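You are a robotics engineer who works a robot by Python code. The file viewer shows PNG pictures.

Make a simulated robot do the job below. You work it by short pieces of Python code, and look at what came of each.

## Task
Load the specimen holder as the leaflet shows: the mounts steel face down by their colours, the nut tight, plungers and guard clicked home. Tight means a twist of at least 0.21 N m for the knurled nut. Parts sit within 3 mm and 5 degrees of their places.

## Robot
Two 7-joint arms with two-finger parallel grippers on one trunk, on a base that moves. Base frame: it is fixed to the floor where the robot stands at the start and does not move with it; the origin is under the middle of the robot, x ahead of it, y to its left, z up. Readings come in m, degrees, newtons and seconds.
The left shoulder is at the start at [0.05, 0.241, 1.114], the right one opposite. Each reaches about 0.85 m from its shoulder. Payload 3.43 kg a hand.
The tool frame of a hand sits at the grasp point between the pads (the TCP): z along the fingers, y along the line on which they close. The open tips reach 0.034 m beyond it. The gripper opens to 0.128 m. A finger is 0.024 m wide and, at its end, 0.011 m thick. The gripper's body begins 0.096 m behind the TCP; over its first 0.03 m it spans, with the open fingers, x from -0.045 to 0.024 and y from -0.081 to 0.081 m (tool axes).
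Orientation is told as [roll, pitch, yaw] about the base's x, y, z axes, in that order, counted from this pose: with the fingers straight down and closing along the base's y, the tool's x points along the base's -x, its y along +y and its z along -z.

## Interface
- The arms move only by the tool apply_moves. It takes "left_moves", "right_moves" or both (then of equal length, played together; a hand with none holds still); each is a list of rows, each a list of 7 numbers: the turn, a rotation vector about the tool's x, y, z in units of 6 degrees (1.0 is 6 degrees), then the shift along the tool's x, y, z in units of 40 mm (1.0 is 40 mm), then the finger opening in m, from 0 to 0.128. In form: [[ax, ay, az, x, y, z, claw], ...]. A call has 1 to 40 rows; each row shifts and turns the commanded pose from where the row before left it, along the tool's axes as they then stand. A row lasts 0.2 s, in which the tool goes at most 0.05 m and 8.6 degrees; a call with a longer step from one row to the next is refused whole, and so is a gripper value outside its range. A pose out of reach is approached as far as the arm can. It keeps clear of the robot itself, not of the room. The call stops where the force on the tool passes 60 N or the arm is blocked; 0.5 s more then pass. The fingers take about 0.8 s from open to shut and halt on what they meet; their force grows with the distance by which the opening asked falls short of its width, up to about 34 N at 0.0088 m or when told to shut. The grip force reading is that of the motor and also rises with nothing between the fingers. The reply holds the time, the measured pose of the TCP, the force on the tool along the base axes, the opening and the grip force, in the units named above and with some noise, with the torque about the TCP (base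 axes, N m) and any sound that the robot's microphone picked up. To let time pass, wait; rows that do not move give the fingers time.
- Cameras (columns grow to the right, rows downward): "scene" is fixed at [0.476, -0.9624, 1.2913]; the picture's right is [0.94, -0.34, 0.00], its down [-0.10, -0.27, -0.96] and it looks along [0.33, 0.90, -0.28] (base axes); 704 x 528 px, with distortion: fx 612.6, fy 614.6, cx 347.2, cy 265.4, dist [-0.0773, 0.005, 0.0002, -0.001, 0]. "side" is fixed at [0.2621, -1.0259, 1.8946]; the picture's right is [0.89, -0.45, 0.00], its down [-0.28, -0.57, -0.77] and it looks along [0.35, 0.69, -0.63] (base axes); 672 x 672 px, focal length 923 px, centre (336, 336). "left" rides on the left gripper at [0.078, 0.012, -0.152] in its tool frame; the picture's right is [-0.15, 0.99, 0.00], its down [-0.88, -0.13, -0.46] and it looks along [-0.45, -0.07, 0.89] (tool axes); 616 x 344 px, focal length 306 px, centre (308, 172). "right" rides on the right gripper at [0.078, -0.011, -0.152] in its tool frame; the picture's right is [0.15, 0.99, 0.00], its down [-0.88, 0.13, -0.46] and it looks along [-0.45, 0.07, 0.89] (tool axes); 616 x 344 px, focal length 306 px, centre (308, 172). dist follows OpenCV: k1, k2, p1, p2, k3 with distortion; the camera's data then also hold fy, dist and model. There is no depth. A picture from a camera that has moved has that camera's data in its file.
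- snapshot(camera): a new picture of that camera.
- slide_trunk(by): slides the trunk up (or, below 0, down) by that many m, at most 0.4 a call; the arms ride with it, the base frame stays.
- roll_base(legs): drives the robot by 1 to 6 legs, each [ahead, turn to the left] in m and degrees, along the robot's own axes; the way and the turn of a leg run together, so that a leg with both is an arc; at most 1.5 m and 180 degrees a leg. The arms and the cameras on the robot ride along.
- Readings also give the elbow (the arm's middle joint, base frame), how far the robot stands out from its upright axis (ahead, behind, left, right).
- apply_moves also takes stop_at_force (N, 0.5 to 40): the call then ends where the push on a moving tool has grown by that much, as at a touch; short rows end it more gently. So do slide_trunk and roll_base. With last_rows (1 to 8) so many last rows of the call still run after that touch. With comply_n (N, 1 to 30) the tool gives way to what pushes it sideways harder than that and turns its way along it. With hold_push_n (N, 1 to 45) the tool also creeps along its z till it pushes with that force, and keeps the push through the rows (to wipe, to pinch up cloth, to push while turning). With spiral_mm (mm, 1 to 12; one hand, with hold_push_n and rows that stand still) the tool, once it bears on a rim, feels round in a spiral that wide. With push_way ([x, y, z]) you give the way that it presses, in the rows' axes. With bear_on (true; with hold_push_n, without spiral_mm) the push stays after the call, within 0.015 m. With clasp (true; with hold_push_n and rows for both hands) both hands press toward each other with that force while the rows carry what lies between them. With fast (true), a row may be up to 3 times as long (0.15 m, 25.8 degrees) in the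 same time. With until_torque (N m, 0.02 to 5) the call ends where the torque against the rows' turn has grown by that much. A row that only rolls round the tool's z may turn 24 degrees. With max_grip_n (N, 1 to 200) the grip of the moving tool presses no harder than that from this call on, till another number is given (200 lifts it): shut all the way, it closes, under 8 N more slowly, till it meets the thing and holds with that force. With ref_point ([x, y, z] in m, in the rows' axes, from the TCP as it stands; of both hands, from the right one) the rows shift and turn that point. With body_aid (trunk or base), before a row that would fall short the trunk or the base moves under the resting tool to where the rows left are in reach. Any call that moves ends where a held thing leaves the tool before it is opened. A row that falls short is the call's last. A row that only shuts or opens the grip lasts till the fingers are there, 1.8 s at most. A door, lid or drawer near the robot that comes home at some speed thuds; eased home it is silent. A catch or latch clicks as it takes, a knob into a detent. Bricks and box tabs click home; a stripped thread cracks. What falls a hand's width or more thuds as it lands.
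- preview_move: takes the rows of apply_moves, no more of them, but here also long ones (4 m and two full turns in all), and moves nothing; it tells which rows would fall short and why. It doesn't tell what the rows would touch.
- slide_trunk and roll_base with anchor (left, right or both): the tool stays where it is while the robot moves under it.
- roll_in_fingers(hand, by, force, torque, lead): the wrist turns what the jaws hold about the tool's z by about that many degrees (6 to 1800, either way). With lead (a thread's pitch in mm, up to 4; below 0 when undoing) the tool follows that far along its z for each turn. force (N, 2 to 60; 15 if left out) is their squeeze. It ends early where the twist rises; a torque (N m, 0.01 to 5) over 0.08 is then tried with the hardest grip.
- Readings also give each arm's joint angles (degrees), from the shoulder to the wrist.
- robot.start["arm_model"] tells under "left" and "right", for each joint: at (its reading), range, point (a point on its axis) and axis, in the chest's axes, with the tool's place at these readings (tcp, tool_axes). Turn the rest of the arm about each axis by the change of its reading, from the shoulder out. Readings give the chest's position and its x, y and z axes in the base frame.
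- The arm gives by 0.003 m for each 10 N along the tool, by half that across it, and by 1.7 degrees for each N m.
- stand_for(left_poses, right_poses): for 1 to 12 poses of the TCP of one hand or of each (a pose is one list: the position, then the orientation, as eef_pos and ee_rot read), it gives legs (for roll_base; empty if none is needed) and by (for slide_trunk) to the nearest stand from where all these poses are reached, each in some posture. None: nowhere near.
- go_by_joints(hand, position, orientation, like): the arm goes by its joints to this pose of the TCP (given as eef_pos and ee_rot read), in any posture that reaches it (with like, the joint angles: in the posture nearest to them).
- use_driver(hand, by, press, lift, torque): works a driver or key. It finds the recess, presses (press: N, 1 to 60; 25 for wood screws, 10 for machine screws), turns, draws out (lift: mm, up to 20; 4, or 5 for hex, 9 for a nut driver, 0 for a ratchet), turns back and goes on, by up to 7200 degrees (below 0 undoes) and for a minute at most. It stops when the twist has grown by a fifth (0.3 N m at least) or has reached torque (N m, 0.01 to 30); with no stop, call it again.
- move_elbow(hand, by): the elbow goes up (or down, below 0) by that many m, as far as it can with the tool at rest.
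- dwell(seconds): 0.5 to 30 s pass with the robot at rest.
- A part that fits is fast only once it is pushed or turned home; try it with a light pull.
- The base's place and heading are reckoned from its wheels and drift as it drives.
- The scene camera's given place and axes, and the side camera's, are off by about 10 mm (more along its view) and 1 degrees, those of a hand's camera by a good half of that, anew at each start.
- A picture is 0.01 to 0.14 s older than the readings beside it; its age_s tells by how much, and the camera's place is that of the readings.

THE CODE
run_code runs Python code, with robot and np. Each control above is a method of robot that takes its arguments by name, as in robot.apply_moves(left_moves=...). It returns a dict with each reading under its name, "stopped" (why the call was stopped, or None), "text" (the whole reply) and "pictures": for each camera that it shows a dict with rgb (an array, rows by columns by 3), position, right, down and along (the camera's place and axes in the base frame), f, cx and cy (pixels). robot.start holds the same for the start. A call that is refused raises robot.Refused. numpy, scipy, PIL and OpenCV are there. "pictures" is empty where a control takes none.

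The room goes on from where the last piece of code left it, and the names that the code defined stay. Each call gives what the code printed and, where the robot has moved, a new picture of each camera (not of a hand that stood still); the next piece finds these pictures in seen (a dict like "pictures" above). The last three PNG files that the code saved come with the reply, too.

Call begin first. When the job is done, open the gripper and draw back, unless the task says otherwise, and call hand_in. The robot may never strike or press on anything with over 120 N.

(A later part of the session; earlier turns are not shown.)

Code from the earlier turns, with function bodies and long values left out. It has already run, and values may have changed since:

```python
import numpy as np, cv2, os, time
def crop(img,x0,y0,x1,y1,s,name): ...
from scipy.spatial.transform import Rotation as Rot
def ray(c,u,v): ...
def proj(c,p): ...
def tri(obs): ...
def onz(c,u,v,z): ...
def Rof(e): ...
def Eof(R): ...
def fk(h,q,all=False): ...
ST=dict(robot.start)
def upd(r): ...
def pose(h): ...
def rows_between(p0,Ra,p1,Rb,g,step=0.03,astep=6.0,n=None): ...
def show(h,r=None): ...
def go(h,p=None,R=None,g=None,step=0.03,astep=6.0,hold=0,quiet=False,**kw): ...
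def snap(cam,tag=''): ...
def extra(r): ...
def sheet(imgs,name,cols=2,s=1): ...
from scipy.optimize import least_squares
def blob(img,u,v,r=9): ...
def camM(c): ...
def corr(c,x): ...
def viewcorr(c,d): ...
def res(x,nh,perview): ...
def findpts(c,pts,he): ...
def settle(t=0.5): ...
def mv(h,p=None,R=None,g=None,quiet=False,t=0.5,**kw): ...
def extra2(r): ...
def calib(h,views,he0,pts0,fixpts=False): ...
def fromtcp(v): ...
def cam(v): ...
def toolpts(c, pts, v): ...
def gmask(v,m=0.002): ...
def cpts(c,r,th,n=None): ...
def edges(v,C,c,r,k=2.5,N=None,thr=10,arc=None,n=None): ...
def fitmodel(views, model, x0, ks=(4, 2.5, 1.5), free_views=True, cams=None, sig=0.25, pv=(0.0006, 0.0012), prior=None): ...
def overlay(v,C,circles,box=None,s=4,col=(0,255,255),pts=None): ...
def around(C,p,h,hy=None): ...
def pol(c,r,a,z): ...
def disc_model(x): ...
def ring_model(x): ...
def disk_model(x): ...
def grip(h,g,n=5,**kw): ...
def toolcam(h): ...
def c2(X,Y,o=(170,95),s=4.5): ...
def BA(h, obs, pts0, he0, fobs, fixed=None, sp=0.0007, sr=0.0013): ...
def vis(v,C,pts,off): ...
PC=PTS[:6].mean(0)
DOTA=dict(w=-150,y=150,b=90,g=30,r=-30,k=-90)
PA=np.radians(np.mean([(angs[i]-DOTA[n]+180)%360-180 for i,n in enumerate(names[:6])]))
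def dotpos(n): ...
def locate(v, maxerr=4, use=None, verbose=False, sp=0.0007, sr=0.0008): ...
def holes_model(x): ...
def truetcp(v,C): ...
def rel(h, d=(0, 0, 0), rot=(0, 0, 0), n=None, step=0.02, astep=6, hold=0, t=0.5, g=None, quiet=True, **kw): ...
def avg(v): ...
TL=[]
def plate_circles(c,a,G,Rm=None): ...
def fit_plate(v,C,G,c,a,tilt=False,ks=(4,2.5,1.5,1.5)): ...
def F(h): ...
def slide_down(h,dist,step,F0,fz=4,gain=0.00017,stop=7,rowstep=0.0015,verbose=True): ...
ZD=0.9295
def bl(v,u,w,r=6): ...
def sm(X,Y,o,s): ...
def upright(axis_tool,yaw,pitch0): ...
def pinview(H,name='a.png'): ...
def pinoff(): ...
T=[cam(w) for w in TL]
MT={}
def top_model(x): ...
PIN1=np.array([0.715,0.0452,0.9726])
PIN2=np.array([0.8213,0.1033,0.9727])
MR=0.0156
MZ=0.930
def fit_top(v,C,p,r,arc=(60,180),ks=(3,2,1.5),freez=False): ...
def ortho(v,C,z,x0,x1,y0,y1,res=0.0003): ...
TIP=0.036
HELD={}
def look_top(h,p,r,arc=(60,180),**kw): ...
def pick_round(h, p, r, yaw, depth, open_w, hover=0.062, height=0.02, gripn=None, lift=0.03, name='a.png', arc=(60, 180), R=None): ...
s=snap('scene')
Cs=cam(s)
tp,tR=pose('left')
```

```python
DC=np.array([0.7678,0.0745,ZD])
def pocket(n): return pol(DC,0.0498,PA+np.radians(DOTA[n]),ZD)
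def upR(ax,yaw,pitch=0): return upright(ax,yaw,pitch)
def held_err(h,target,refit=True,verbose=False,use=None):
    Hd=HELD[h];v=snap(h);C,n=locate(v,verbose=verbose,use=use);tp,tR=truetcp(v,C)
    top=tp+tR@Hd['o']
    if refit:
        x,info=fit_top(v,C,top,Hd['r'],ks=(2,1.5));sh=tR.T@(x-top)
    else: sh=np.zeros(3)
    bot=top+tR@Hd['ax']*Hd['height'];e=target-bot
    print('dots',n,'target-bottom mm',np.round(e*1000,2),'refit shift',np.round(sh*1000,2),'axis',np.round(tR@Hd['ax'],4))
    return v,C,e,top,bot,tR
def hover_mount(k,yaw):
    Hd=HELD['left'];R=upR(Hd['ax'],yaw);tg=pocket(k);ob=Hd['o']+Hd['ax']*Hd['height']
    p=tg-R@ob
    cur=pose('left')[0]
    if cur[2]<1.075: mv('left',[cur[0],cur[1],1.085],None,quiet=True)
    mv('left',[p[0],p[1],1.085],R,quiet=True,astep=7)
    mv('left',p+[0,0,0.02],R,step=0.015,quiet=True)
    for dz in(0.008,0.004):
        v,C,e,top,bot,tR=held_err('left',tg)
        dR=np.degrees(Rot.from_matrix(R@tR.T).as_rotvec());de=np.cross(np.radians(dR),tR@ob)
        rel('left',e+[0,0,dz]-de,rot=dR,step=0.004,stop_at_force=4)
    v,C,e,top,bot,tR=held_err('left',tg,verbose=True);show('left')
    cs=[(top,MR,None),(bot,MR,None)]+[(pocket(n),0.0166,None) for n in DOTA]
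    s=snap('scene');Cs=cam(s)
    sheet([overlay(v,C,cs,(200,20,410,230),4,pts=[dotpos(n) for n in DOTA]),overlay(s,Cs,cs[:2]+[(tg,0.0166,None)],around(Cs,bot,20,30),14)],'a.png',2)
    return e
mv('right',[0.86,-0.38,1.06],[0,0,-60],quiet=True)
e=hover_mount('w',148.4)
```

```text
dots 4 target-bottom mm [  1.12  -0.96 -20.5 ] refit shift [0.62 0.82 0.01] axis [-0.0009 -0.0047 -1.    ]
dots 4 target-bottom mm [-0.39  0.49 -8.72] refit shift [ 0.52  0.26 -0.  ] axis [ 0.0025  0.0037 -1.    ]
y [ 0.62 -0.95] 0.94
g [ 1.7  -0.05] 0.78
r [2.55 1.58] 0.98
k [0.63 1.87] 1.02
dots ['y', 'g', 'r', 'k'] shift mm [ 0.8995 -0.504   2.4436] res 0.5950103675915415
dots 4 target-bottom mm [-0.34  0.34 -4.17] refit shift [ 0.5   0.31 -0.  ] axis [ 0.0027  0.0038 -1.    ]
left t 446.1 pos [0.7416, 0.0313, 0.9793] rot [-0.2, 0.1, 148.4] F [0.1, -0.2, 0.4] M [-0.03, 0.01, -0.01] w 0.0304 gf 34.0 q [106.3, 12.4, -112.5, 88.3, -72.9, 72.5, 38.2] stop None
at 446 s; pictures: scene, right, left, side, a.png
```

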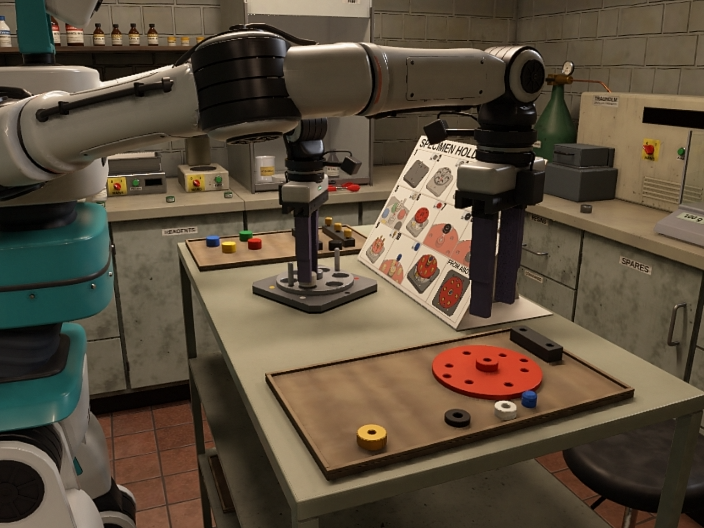

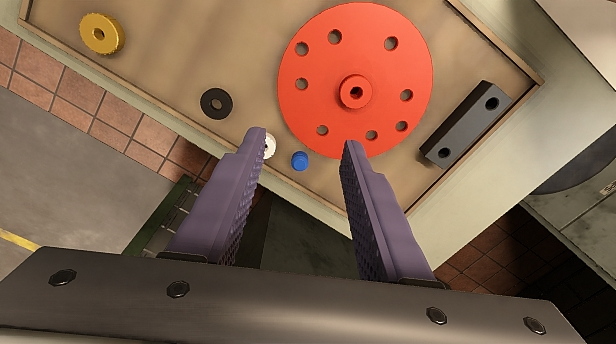

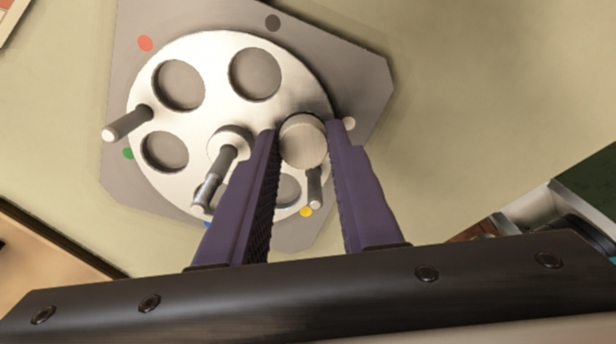

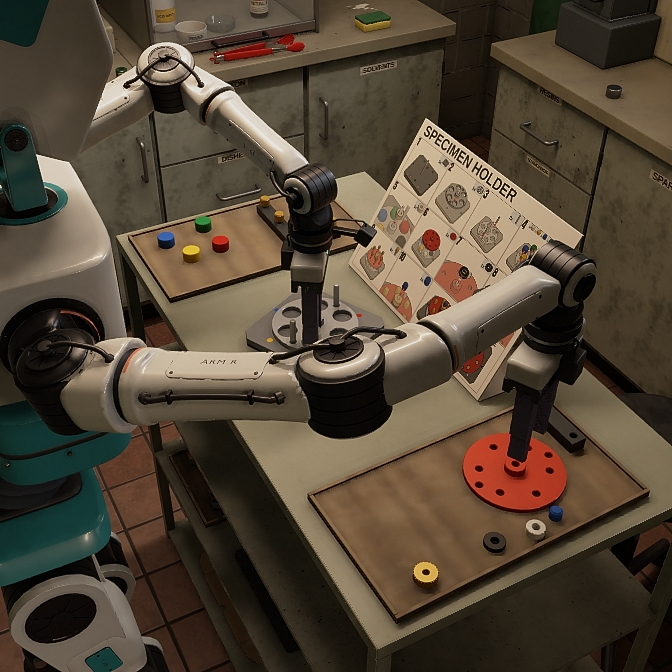

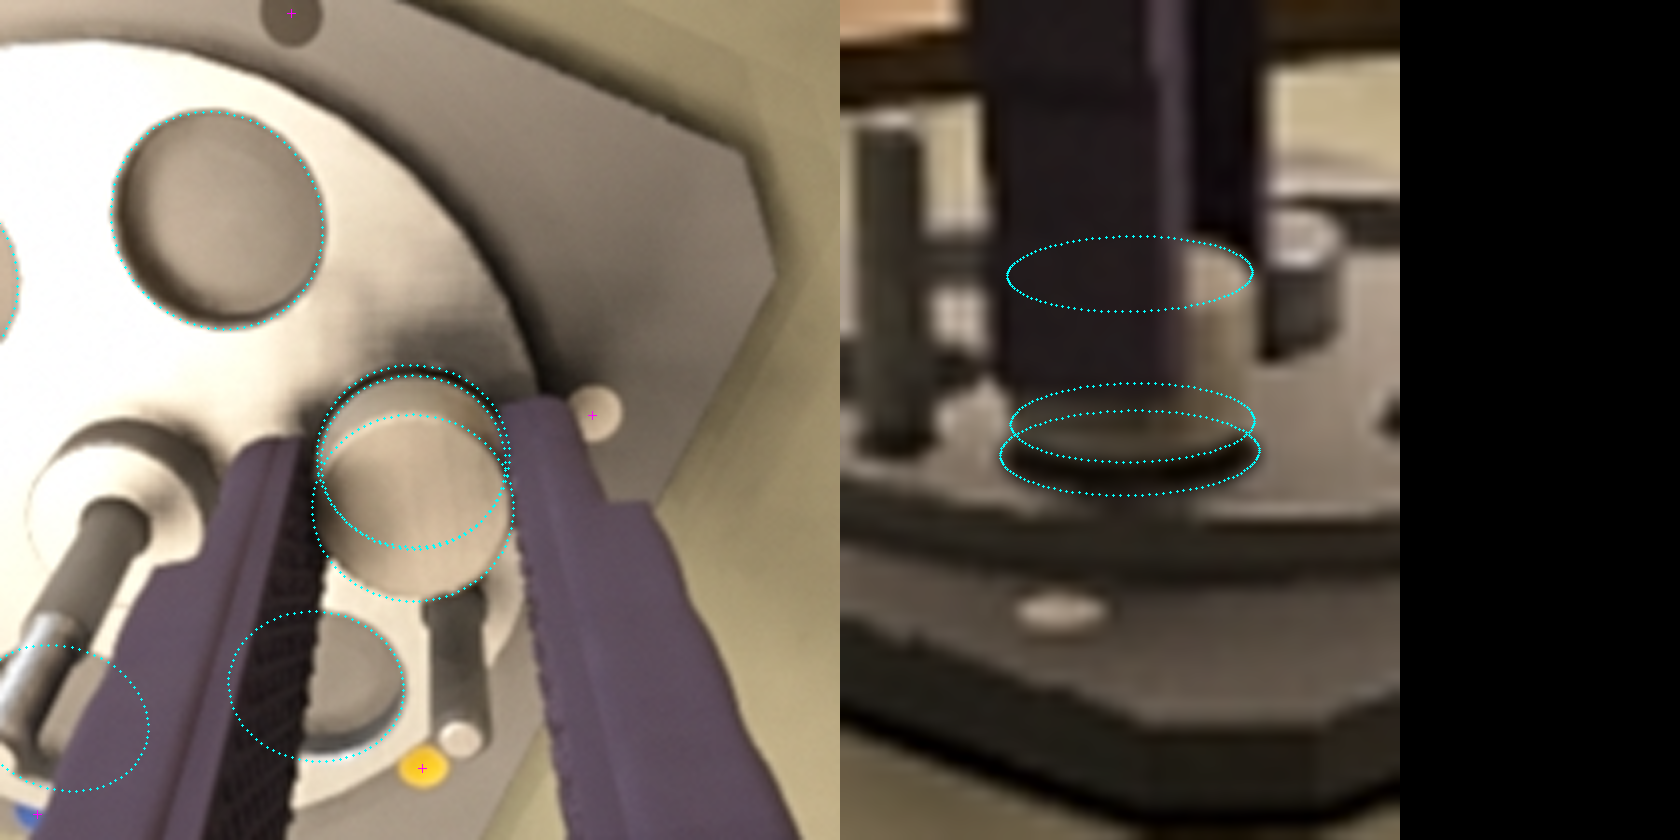

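```python
CYL={'disc':(DC[:2],0.073,0.9197,ZD+0.0003),'hub':(DC[:2],0.015,ZD,0.945),'post':(PC[:2],0.005,0.9197,1.0097),'pin1':(PIN1[:2],0.005,ZD,0.973),'pin2':(PIN2[:2],0.005,ZD,0.973)}
def visible(pts,C,extra=(),margin=0.001,skip=()):
    pts=np.atleast_2d(pts);o=C['position'];ok=np.ones(len(pts),bool)
    for c,r,z0,z1 in [v for k,v in CYL.items() if k not in skip]+list(extra):
        above=z1>pts[:,2]+0.0012
        t0=np.clip((z0-pts[:,2])/(o[2]-pts[:,2]),0,1);t1=np.clip((z1-pts[:,2])/(o[2]-pts[:,2]),0,1)
        d=o[:2]-pts[:,:2];t=np.clip(((np.array(c)-pts[:,:2])*d).sum(1)/(d*d).sum(1),t0,t1)
        ok&=~(above&(np.linalg.norm(pts[:,:2]+t[:,None]*d-c,axis=1)<r+margin))
    return ok
def heldcyl(v,C):
    Hd=HELD.get(v['cam'])
    if not Hd: return []
    tp,tR=truetcp(v,C);top=tp+tR@Hd['o'];return [(top[:2],Hd['r'],top[2]-Hd['height'],top[2])]+[(top[:2],r,top[2]-b,top[2]-a) for r,a,b in Hd.get('more',[])]
RIMS={n:(pocket(n)-[0,0,0.0006],0.0166) for n in DOTA}
def locate(v,verbose=False,use=None,sp=7e-4,sr=8e-4,rims=None):
    C0=cam(v);C=C0;d=np.zeros(6);rims=RIMS if rims is None else rims
    def vc(d):
        o=dict(C0);dR=Rot.from_rotvec(d[3:]).as_matrix();o['position']=C0['position']+d[:3];o['right'],o['down'],o['along']=(dR@camM(C0)).T;return o
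    circ=[(dotpos(n),0.005,1.0,n) for n in (use or DOTA)]+[(c,r,0.45,'rim'+str(n)) for n,(c,r) in rims.items()]
    for k in(3.5,2,1.5):
        ex=heldcyl(v,C);X=[];Q=[];N=[];Wt=[];used=[]
        for c,r,w,n in circ:
            th,q,nn=edges(v,C,c,r,k,thr=6)
            if len(th)==0: continue
            x=cpts(c,r,th);ok=visible(x,C,ex,margin=0.0015)
            if ok.sum()<5: continue
            X.append(x[ok]);Q.append(q[ok]);N.append(nn[ok]);Wt.append(np.full(ok.sum(),w));used.append((n,int(ok.sum())))
        if not X: return C0,0
        X,Q,N,Wt=map(np.concatenate,(X,Q,N,Wt))
        def res(d):
            e=((proj(vc(d),X)-Q)*N).sum(1)/0.25
            return np.r_[np.sign(e)*np.sqrt(2*np.log1p(e*e/2))*0.6*Wt,d[:3]/sp,d[3:]/sr]
        d=least_squares(res,d,x_scale=1e-3).x;C=vc(d)
    e=((proj(C,X)-Q)*N).sum(1)
    if verbose: print('  locate',used,'shift',np.round(d[:3]*1000,2),'med',round(float(np.median(np.abs(e))),2))
    return C,len(used)
v,C,e,top,bot,tR=held_err('left',pocket('w'),verbose=True)
rel('left',[e[0],e[1],-0.002])
slide_down('left',0.018,0.002,np.array([0,0,-0.3]),fz=4,stop=8,rowstep=0.001)
v,C,e,top,bot,tR=held_err('left',pocket('w'),verbose=True)
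```

```text
locate [('w', 9), ('y', 10), ('g', 12), ('r', 27), ('k', 30), ('rimw', 26), ('rimy', 39), ('rimg', 88), ('rimr', 96), ('rimk', 103)] shift [ 0.85 -0.41  2.44] med 0.41
dots 10 target-bottom mm [-0.29  0.11 -4.2 ] refit shift [ 0.51  0.31 -0.  ] axis [ 0.0026  0.0044 -1.    ]
0.002 [0.7419, 0.0317, 0.9775] [-0.1  0.4 -0.4] [0.01, 0.01, -0.01] 0.0304
0.004 [0.742, 0.0312, 0.9751] [0.1 0.2 1. ] [0.01, 0.0, -0.04] 0.0304
0.006 [0.7417, 0.0313, 0.9723] [ 1.6 -1.1  0.4] [-0.03, -0.12, 0.0] 0.0304
0.008 [0.7417, 0.031, 0.9711] [0.7 0.5 0. ] [0.0, 0.02, -0.03] 0.0304
0.01 [0.7414, 0.0307, 0.9683] [ 0.1 -0.2 -0.3] [0.0, 0.04, 0.04] 0.0304
0.012 [0.7424, 0.0321, 0.9661] [ 0.5 -0.9  2.5] [-0.05, 0.01, 0.03] 0.0304
0.014 [0.7422, 0.0321, 0.9661] [ 1.1 -1.2  4.5] [-0.09, 0.03, 0.01] 0.0304
  locate [('w', 7), ('y', 8), ('g', 12), ('r', 29), ('k', 32), ('rimy', 41), ('rimg', 92), ('rimr', 102), ('rimk', 107)] shift [ 0.03 -0.24  2.6 ] med 0.39
dots 9 target-bottom mm [ 0.04 -0.3   9.55] refit shift [ 0.9  -0.66  0.01] axis [ 0.0047  0.0023 -1.    ]
at 458 s; pictures: scene, left, side
```

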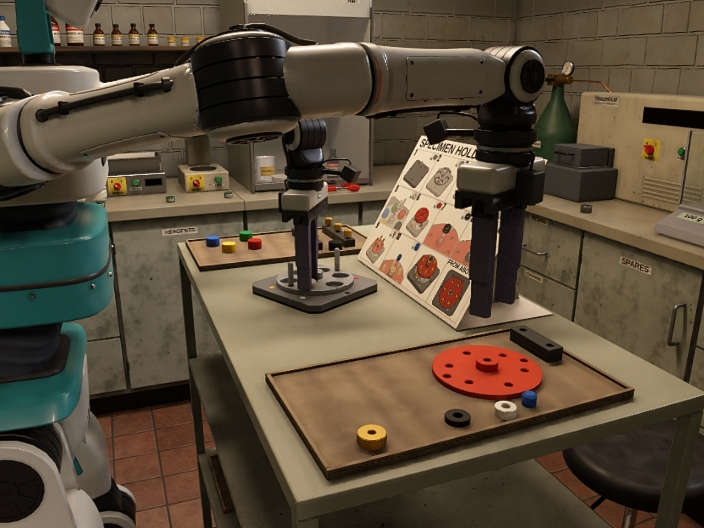

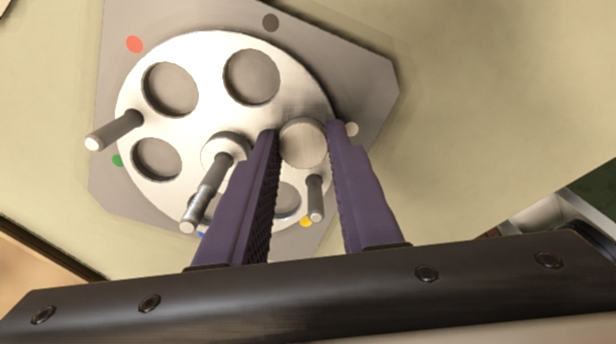

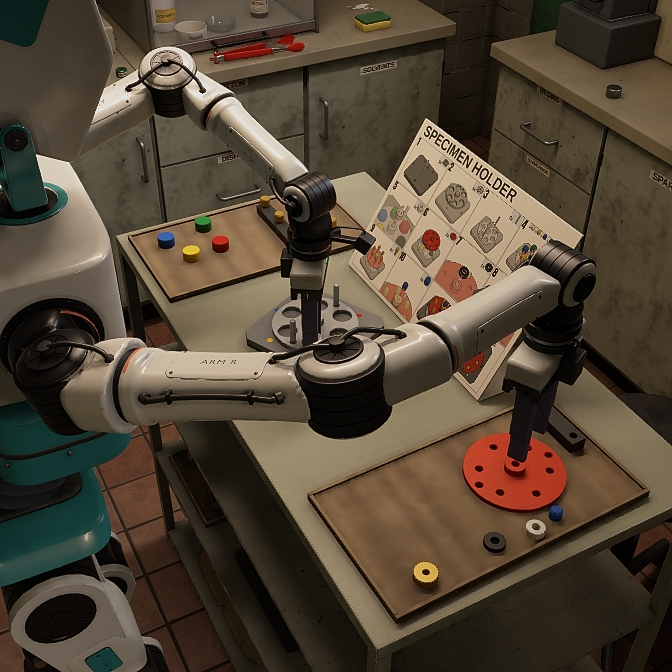

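```python
def release_mount(k):
    rel('left',[0,0,0.001]);grip('left',0.038);HELD.pop('left',None)
    CYL['m'+k]=(pocket(k)[:2],0.0158,0.9197,0.94);RIMS.pop(k,None)
    rel('left',[0,0,0.03],step=0.006,stop_at_force=5)
    v=snap('left');C,n=locate(v);x,info=fit_top(v,C,pocket(k)+[0,0,0.0102],MR);print('seated',k,np.round((x-pocket(k))*1000,2),info['med'])
    im=overlay(v,C,[(x,MR,None)],around(C,x,70),4)
    rel('left',[0,0,1.085-pose('left')[0][2]],step=0.015)
    return im
im=release_mount('w');sheet([im],'b.png',1)
mv('left',[0.68,0.33,1.085],[0,0,60],quiet=True,astep=7)
pick_round('left',np.r_[MT['y'][:2],MZ],MR,30,0.0085,0.042)
```

```text
left t 461.8 pos [0.7423, 0.0319, 0.9662] rot [-0.2, 0.1, 148.3] F [0.1, 0.3, 0.3] M [0.03, -0.02, 0.0] w 0.038 gf 0.0 q [105.0, 12.3, -113.2, 88.3, -74.1, 71.2, 38.6] stop None
seated w [ 0.36  0.21 10.2 ] 0.329
hover [0.6529 0.3678 0.93  ] 0.208 [ -2.8  -0.3 -62.5]
near [0.6515 0.3664 0.93  ] 0.19 [  0.5   0.3 -44.3]
down [0.6517 0.368  0.93  ] 0.145 [  0.2  -0.  -26.8]
left t 477.6 pos [0.6516, 0.3682, 0.9566] rot [-0.1, -0.3, 29.8] F [0.0, 0.7, 0.0] M [0.01, 0.02, 0.02] w 0.0301 gf 33.5 q [100.9, 78.0, -108.4, 118.5, -91.9, 82.0, -110.2] stop None
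gripped [0.6517 0.3677 0.93  ] 0.124 [ 0.1 -0.  26.3]
left t 479.6 pos [0.6495, 0.3694, 0.9856] rot [-0.1, -0.3, 29.8] F [0.2, 0.1, -0.2] M [-0.01, -0.02, -0.02] w 0.0301 gf 33.8 q [103.6, 78.6, -105.5, 119.0, -88.9, 86.6, -110.5] stop None
lifted 0.129 [ 0.1 -0.  26.3]
at 480 s; pictures: scene, left, side, b.png, a.png
```

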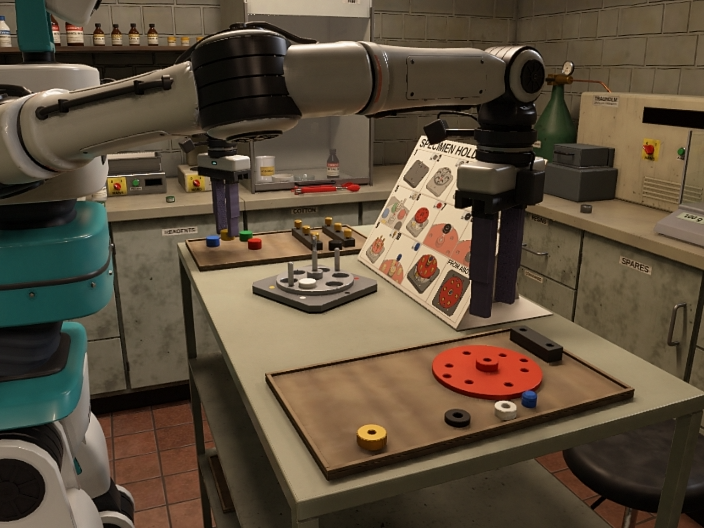

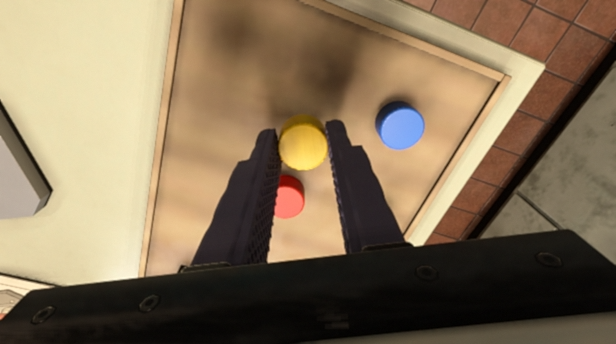

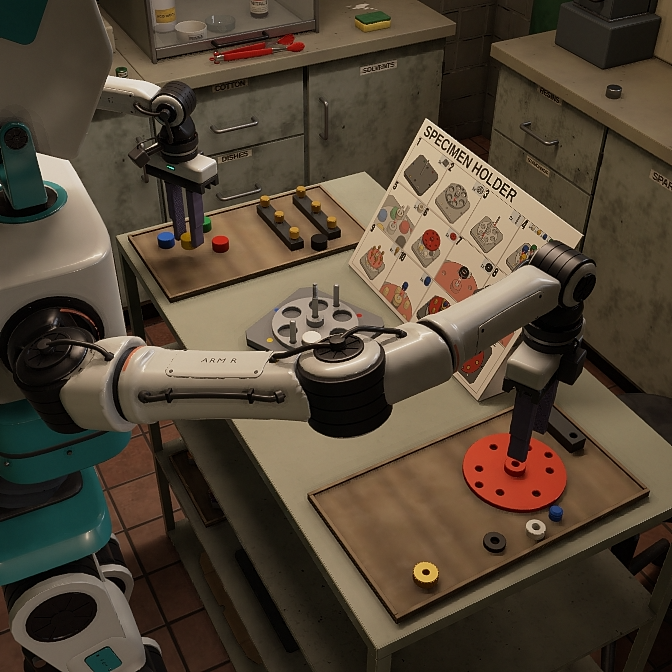

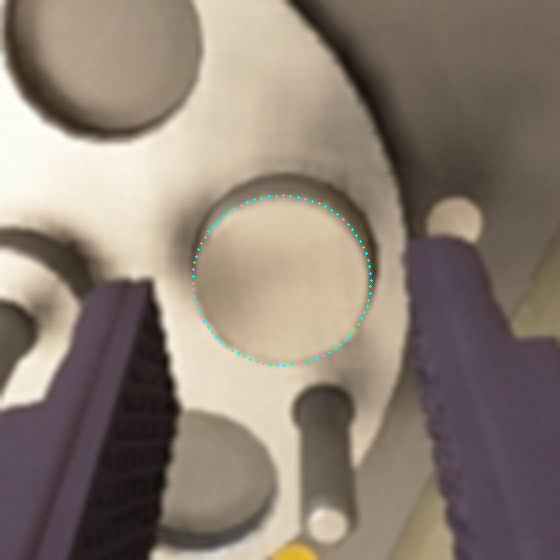

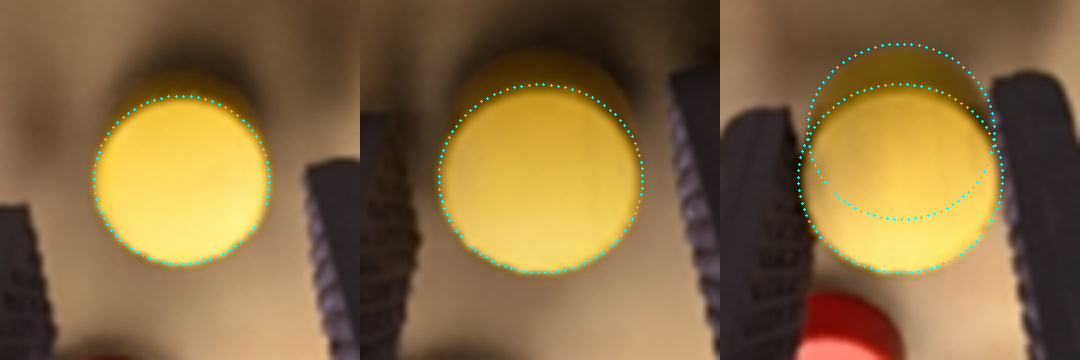

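```python
assert 'left' in HELD and 0.028<ST['left_grip_width']<0.033
e=hover_mount('y',88.4)
```

```text
dots 9 target-bottom mm [  1.42   1.49 -20.64] refit shift [ 0.22 -0.18 -0.  ] axis [-0.0055  0.0035 -1.    ]
dots 9 target-bottom mm [-0.91 -1.14 -8.17] refit shift [ 0.21  0.01 -0.  ] axis [ 0.0017  0.0005 -1.    ]
  locate [('w', 30), ('y', 13), ('b', 16), ('r', 13), ('k', 27), ('rimy', 17), ('rimb', 39), ('rimr', 89), ('rimk', 96)] shift [-0.39 -0.48  1.57] med 0.35
dots 9 target-bottom mm [-0.03 -1.54 -4.75] refit shift [ 0.22 -0.   -0.  ] axis [ 0.0019  0.     -1.    ]
left t 489.2 pos [0.7178, 0.0779, 0.9792] rot [-0.2, -0.2, 88.4] F [0.2, 0.6, -0.4] M [0.02, 0.03, 0.03] w 0.0301 gf 34.0 q [104.5, 22.8, -109.4, 99.7, -79.0, 74.8, -18.7] stop None
at 489 s; pictures: scene, left, side, a.png
```

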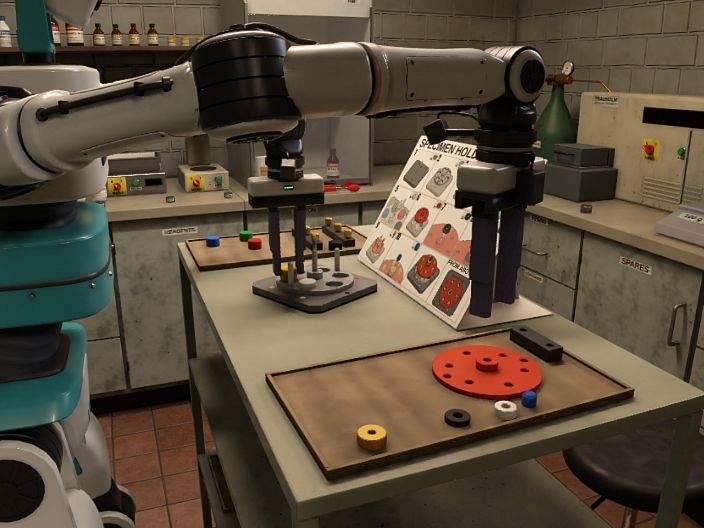

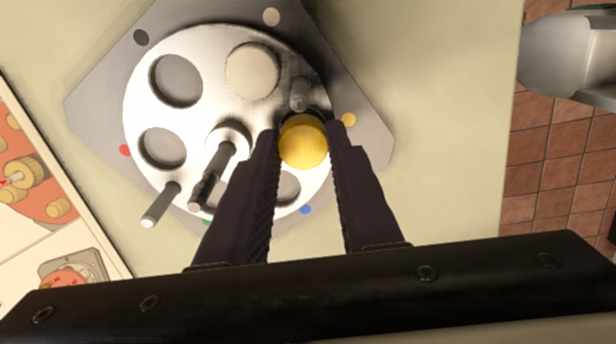

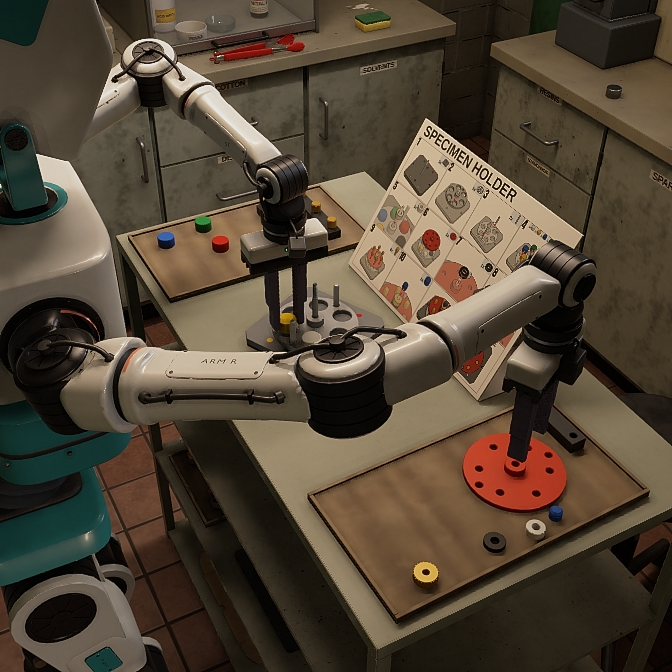

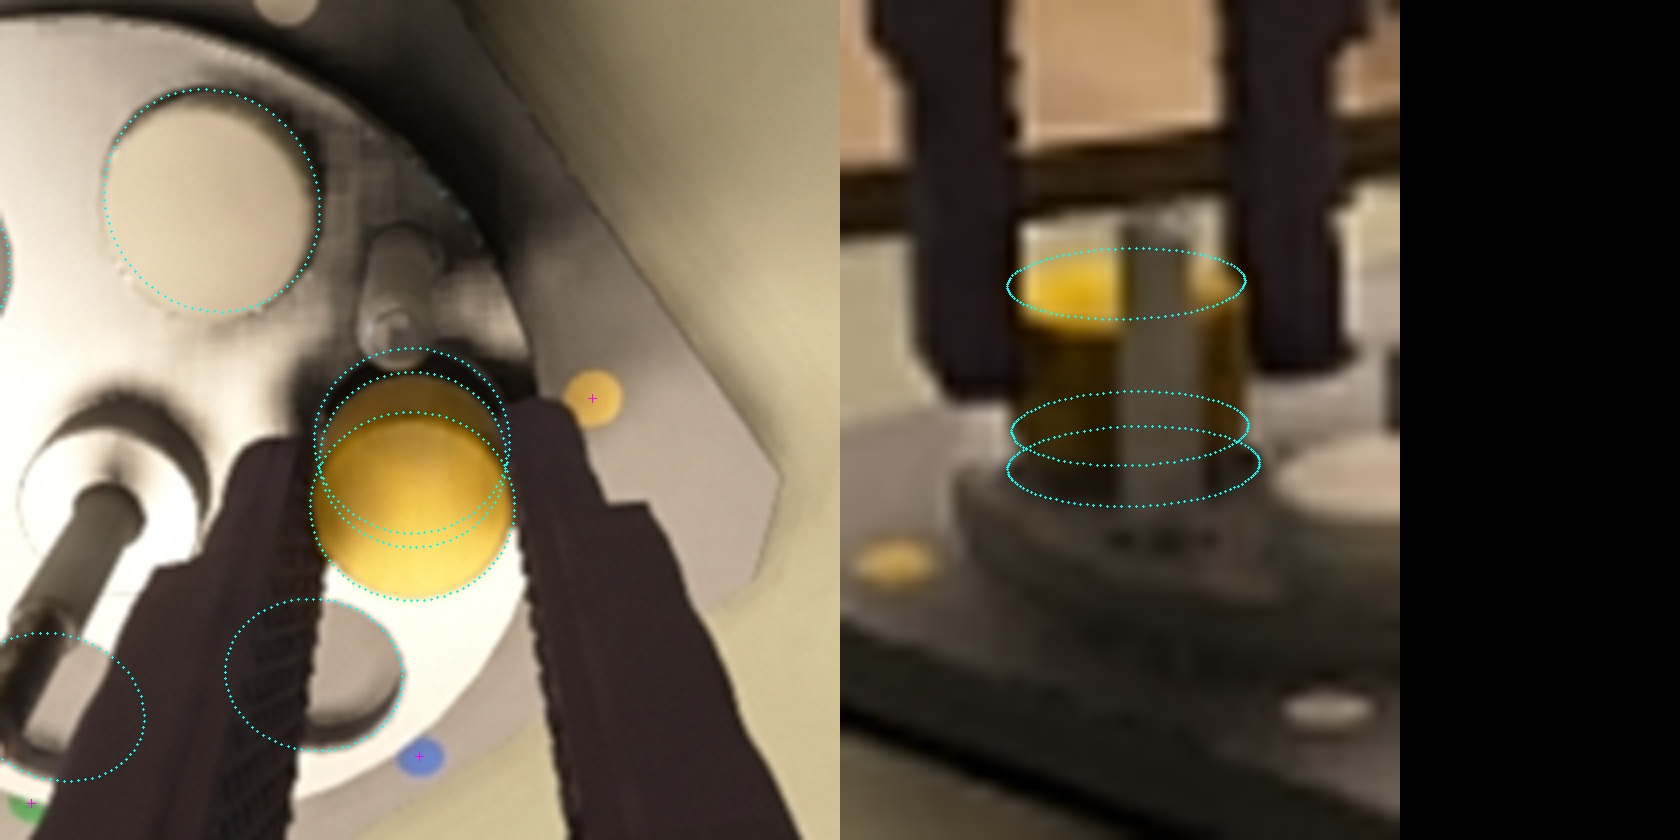

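```python
def align(h,tg,dz,tol=0.0004,n=6,gain=0.85,**kw):
    for i in range(n):
        v,C,e,top,bot,tR=held_err(h,tg,**kw)
        if np.linalg.norm(e[:2])<tol: return True
        rel(h,[gain*e[0],gain*e[1],e[2]+dz+0.002],t=0);rel(h,[0,0,-0.002],step=0.001)
    return False
def seat_mount(k):
    align('left',pocket(k),0.003)
    slide_down('left',0.018,0.002,np.array([0,0,-0.3]),fz=4,stop=8,rowstep=0.001)
    v,C,e,top,bot,tR=held_err('left',pocket(k))
    return e[2]>0.007
ok=seat_mount('y');print(ok)
if ok:
    im=release_mount('y');sheet([im],'b.png',1)
    mv('left',[0.68,0.33,1.085],[0,0,50],quiet=True,astep=7)
    pick_round('left',np.r_[MT['b'][:2],MZ],MR,30,0.0085,0.042)
```

```text
dots 9 target-bottom mm [-0.03 -1.54 -4.75] refit shift [ 0.21  0.   -0.  ] axis [ 0.0019  0.     -1.    ]
dots 8 target-bottom mm [ 0.01  0.65 -2.8 ] refit shift [ 0.24  0.01 -0.  ] axis [ 0.0016  0.0003 -1.    ]
dots 8 target-bottom mm [-0.18  0.49 -2.46] refit shift [ 0.24  0.02 -0.  ] axis [ 0.0016  0.0004 -1.    ]
dots 9 target-bottom mm [-0.2   0.43 -3.07] refit shift [ 0.2 -0.  -0. ] axis [ 0.0016  0.0002 -1.    ]
dots 9 target-bottom mm [ 0.67  0.07 -2.51] refit shift [ 0.28  0.02 -0.  ] axis [ 0.0019  0.0007 -1.    ]
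dots 9 target-bottom mm [-0.14 -0.55 -3.63] refit shift [ 0.2   0.01 -0.  ] axis [ 0.002   0.0006 -1.    ]
0.002 [0.7182, 0.0777, 0.9738] [ 0.4 -0.4  1.6] [-0.04, 0.0, -0.01] 0.0301
0.004 [0.7179, 0.0771, 0.9729] [-0.8 -2.8  1.3] [-0.05, 0.0, 0.0] 0.0301
0.006 [0.7179, 0.076, 0.9692] [-0.7  0.2  0.3] [-0.04, -0.02, 0.0] 0.0301
0.008 [0.7187, 0.0748, 0.9691] [ 0.3 -0.2  0.4] [-0.04, 0.05, 0.02] 0.0301
0.01 [0.718, 0.0752, 0.9658] [ 0.2  0.4 -0.1] [-0.01, 0.0, 0.0] 0.0301
0.012 [0.7178, 0.0767, 0.9653] [-0.8 -2.1  2. ] [-0.07, 0.03, 0.03] 0.0301
0.014 [0.7178, 0.0767, 0.9652] [-1.1  0.4  7.9] [-0.03, 0.17, -0.03] 0.0301
dots 8 target-bottom mm [0.05 0.6  8.67] refit shift [ 0.22  0.03 -0.  ] axis [ 0.0009 -0.002  -1.    ]
True
left t 515.5 pos [0.7177, 0.0766, 0.9654] rot [-0.3, -0.2, 88.4] F [0.3, 0.6, -0.3] M [0.0, 0.01, 0.03] w 0.0381 gf 0.0 q [102.8, 22.5, -109.8, 99.4, -80.5, 73.8, -18.3] stop None
seated y [-0.02 -0.12 10.2 ] 0.097
hover [0.6237 0.4313 0.93  ] 0.312 [ -2.4  -2.  -61.9]
near [0.6238 0.4322 0.93  ] 0.104 [  0.2   1.3 -45.3]
down [0.6232 0.4327 0.93  ] 0.075 [ -1.   -0.2 -25.9]
left t 531.0 pos [0.6245, 0.4331, 0.9559] rot [-0.2, -0.1, 29.5] F [-0.4, 1.2, -0.4] M [0.01, 0.04, -0.02] w 0.0303 gf 33.9 q [100.0, 89.3, -106.5, 117.0, -92.8, 84.0, -122.9] stop None
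gripped [0.6235 0.4322 0.93  ] 0.075 [ 1.  -0.2 25.9]
left t 533.0 pos [0.6249, 0.432, 0.9857] rot [-0.2, -0.1, 29.5] F [-0.2, 0.6, -0.4] M [0.0, -0.01, -0.03] w 0.0303 gf 34.3 q [102.2, 89.8, -102.8, 117.5, -90.2, 89.2, -122.9] stop None
lifted 0.096 [ 1.  -0.3 25.9]
at 533 s; pictures: scene, left, side, b.png, a.png
```

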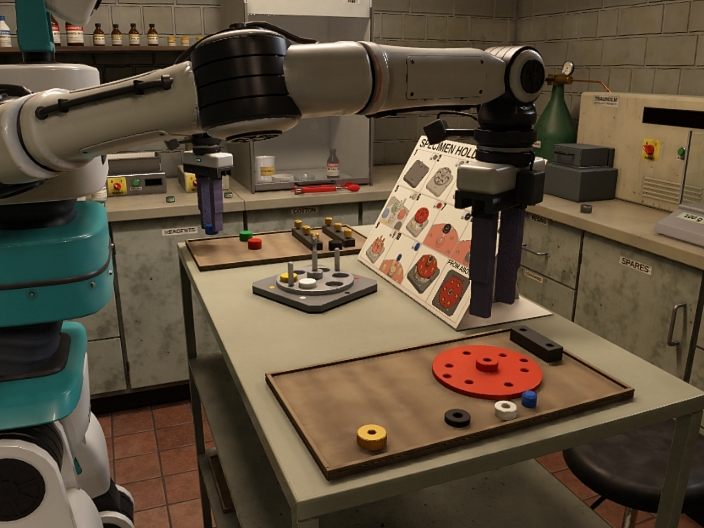

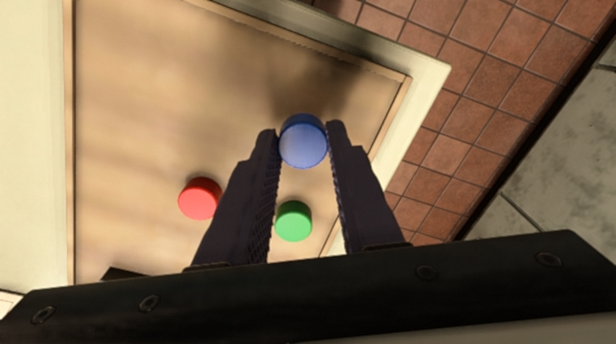

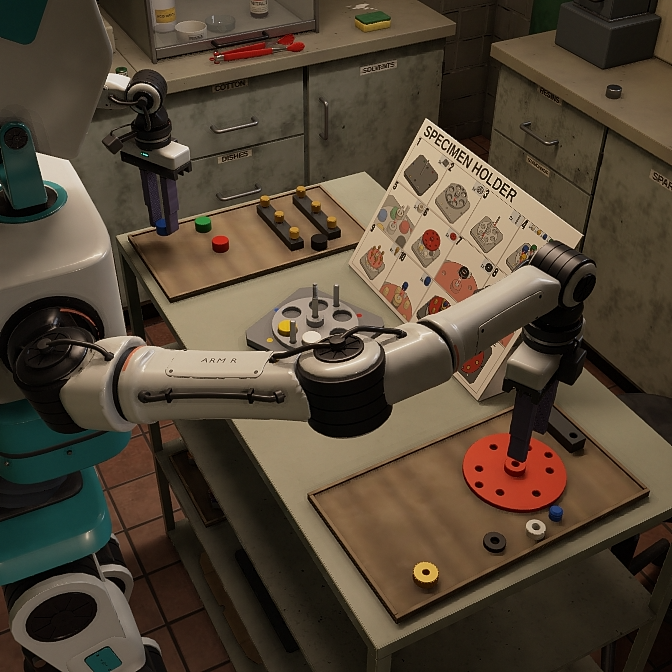

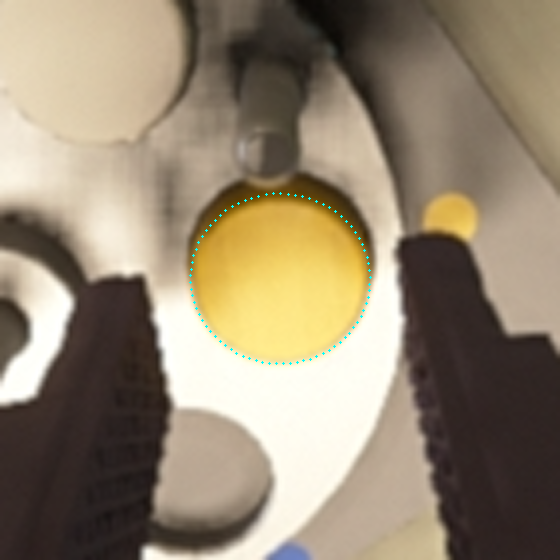

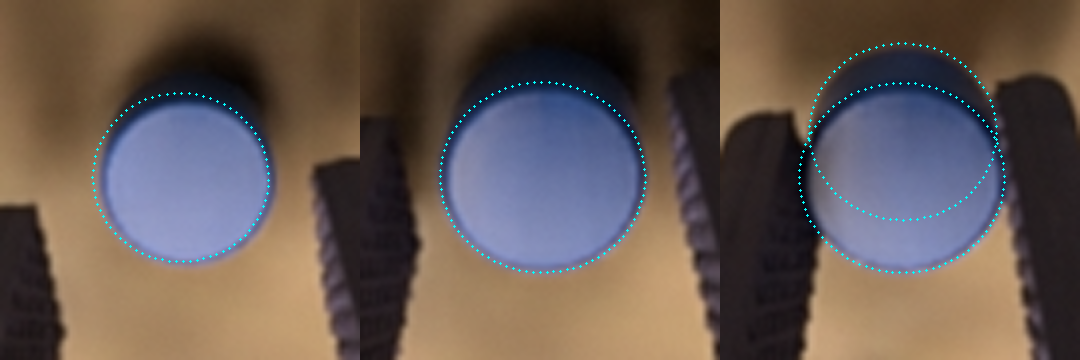

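```python
e=hover_mount('b',28.4)
ok=seat_mount('b');print(ok)
if ok:
    im=release_mount('b');sheet([im],'b.png',1)
    mv('left',[0.70,0.33,1.085],[0,0,30],quiet=True,astep=7)
    pick_round('left',np.r_[MT['g'][:2],MZ],MR,60,0.008,0.042,name='c.png')
```

```text
dots 8 target-bottom mm [  1.47   0.58 -22.85] refit shift [ 0.29  0.13 -0.  ] axis [ 0.0002 -0.0032 -1.    ]
dots 8 target-bottom mm [-0.75  0.35 -6.29] refit shift [ 0.35  0.22 -0.  ] axis [-0.0001 -0.0028 -1.    ]
  locate [('w', 27), ('y', 30), ('b', 11), ('g', 15), ('k', 13), ('rimb', 29), ('rimg', 39), ('rimk', 89)] shift [-1.65  0.71  2.42] med 0.24
dots 8 target-bottom mm [ 0.2  -0.06 -4.29] refit shift [ 0.34  0.23 -0.  ] axis [ 0.0025  0.0049 -1.    ]
left t 543.0 pos [0.7464, 0.1177, 0.9777] rot [0.0, -0.3, 28.0] F [0.3, -0.3, -0.7] M [-0.01, -0.02, 0.0] w 0.0303 gf 34.1 q [96.5, 29.9, -100.3, 97.0, -85.6, 82.3, -85.8] stop None
dots 8 target-bottom mm [ 0.2  -0.06 -4.28] refit shift [ 0.31  0.23 -0.  ] axis [ 0.0025  0.0049 -1.    ]
0.002 [0.7459, 0.1195, 0.9756] [-0.3  0.1 -0.5] [0.01, 0.0, 0.03] 0.0303
0.004 [0.7449, 0.1201, 0.9734] [-0.3 -0.2  0. ] [-0.01, 0.04, -0.04] 0.0303
0.006 [0.746, 0.12, 0.9721] [-0.4 -0.4 -0.2] [0.01, 0.03, 0.05] 0.0303
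0.008 [0.7459, 0.1192, 0.9694] [0.7 0.3 0.6] [-0.01, -0.01, -0.02] 0.0303
0.01 [0.7459, 0.1185, 0.9683] [-0.1 -0.2  0.5] [0.01, 0.0, 0.01] 0.0303
0.012 [0.7453, 0.1186, 0.9657] [-0.8  0.2  0.4] [-0.01, -0.01, 0.02] 0.0303
0.014 [0.7456, 0.1183, 0.9649] [0.5 1.  5.1] [0.02, 0.04, 0.01] 0.0303
dots 7 target-bottom mm [0.25 0.3  8.14] refit shift [ 0.36  0.23 -0.  ] axis [ 0.0022  0.0055 -1.    ]
True
left t 556.7 pos [0.7468, 0.12, 0.9653] rot [0.0, -0.3, 28.1] F [0.0, -0.6, 2.9] M [-0.02, -0.03, -0.02] w 0.0383 gf 0.4 q [95.3, 29.8, -100.9, 96.8, -86.8, 81.2, -85.8] stop None
seated b [-0.2  -0.12 10.2 ] 0.12
hover [0.7052 0.4551 0.93  ] 0.103 [ -0.   -0.5 -63.8]
near [0.7058 0.4551 0.93  ] 0.114 [  1.1   1.5 -44.7]
down [0.7061 0.4555 0.93  ] 0.13 [ -0.1  -0.5 -29.1]
left t 572.6 pos [0.706, 0.4563, 0.9591] rot [0.0, 0.3, 60.2] F [-0.4, 0.5, 3.8] M [0.0, 0.03, -0.02] w 0.03 gf 33.3 q [91.5, 76.1, -98.4, 96.4, -90.1, 83.2, -99.8] stop None
gripped [0.7058 0.4547 0.93  ] 0.057 [ 1.  -0.1 28.8]
left t 574.8 pos [0.7061, 0.457, 0.9878] rot [0.0, 0.3, 60.2] F [0.3, -0.1, -0.2] M [-0.02, 0.0, -0.02] w 0.03 gf 34.4 q [94.0, 76.4, -96.1, 96.7, -89.0, 87.8, -99.8] stop None
lifted 0.08 [ 1.1 -0.1 28.8]
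at 575 s; pictures: scene, left, side, a.png, b.png, c.png
```

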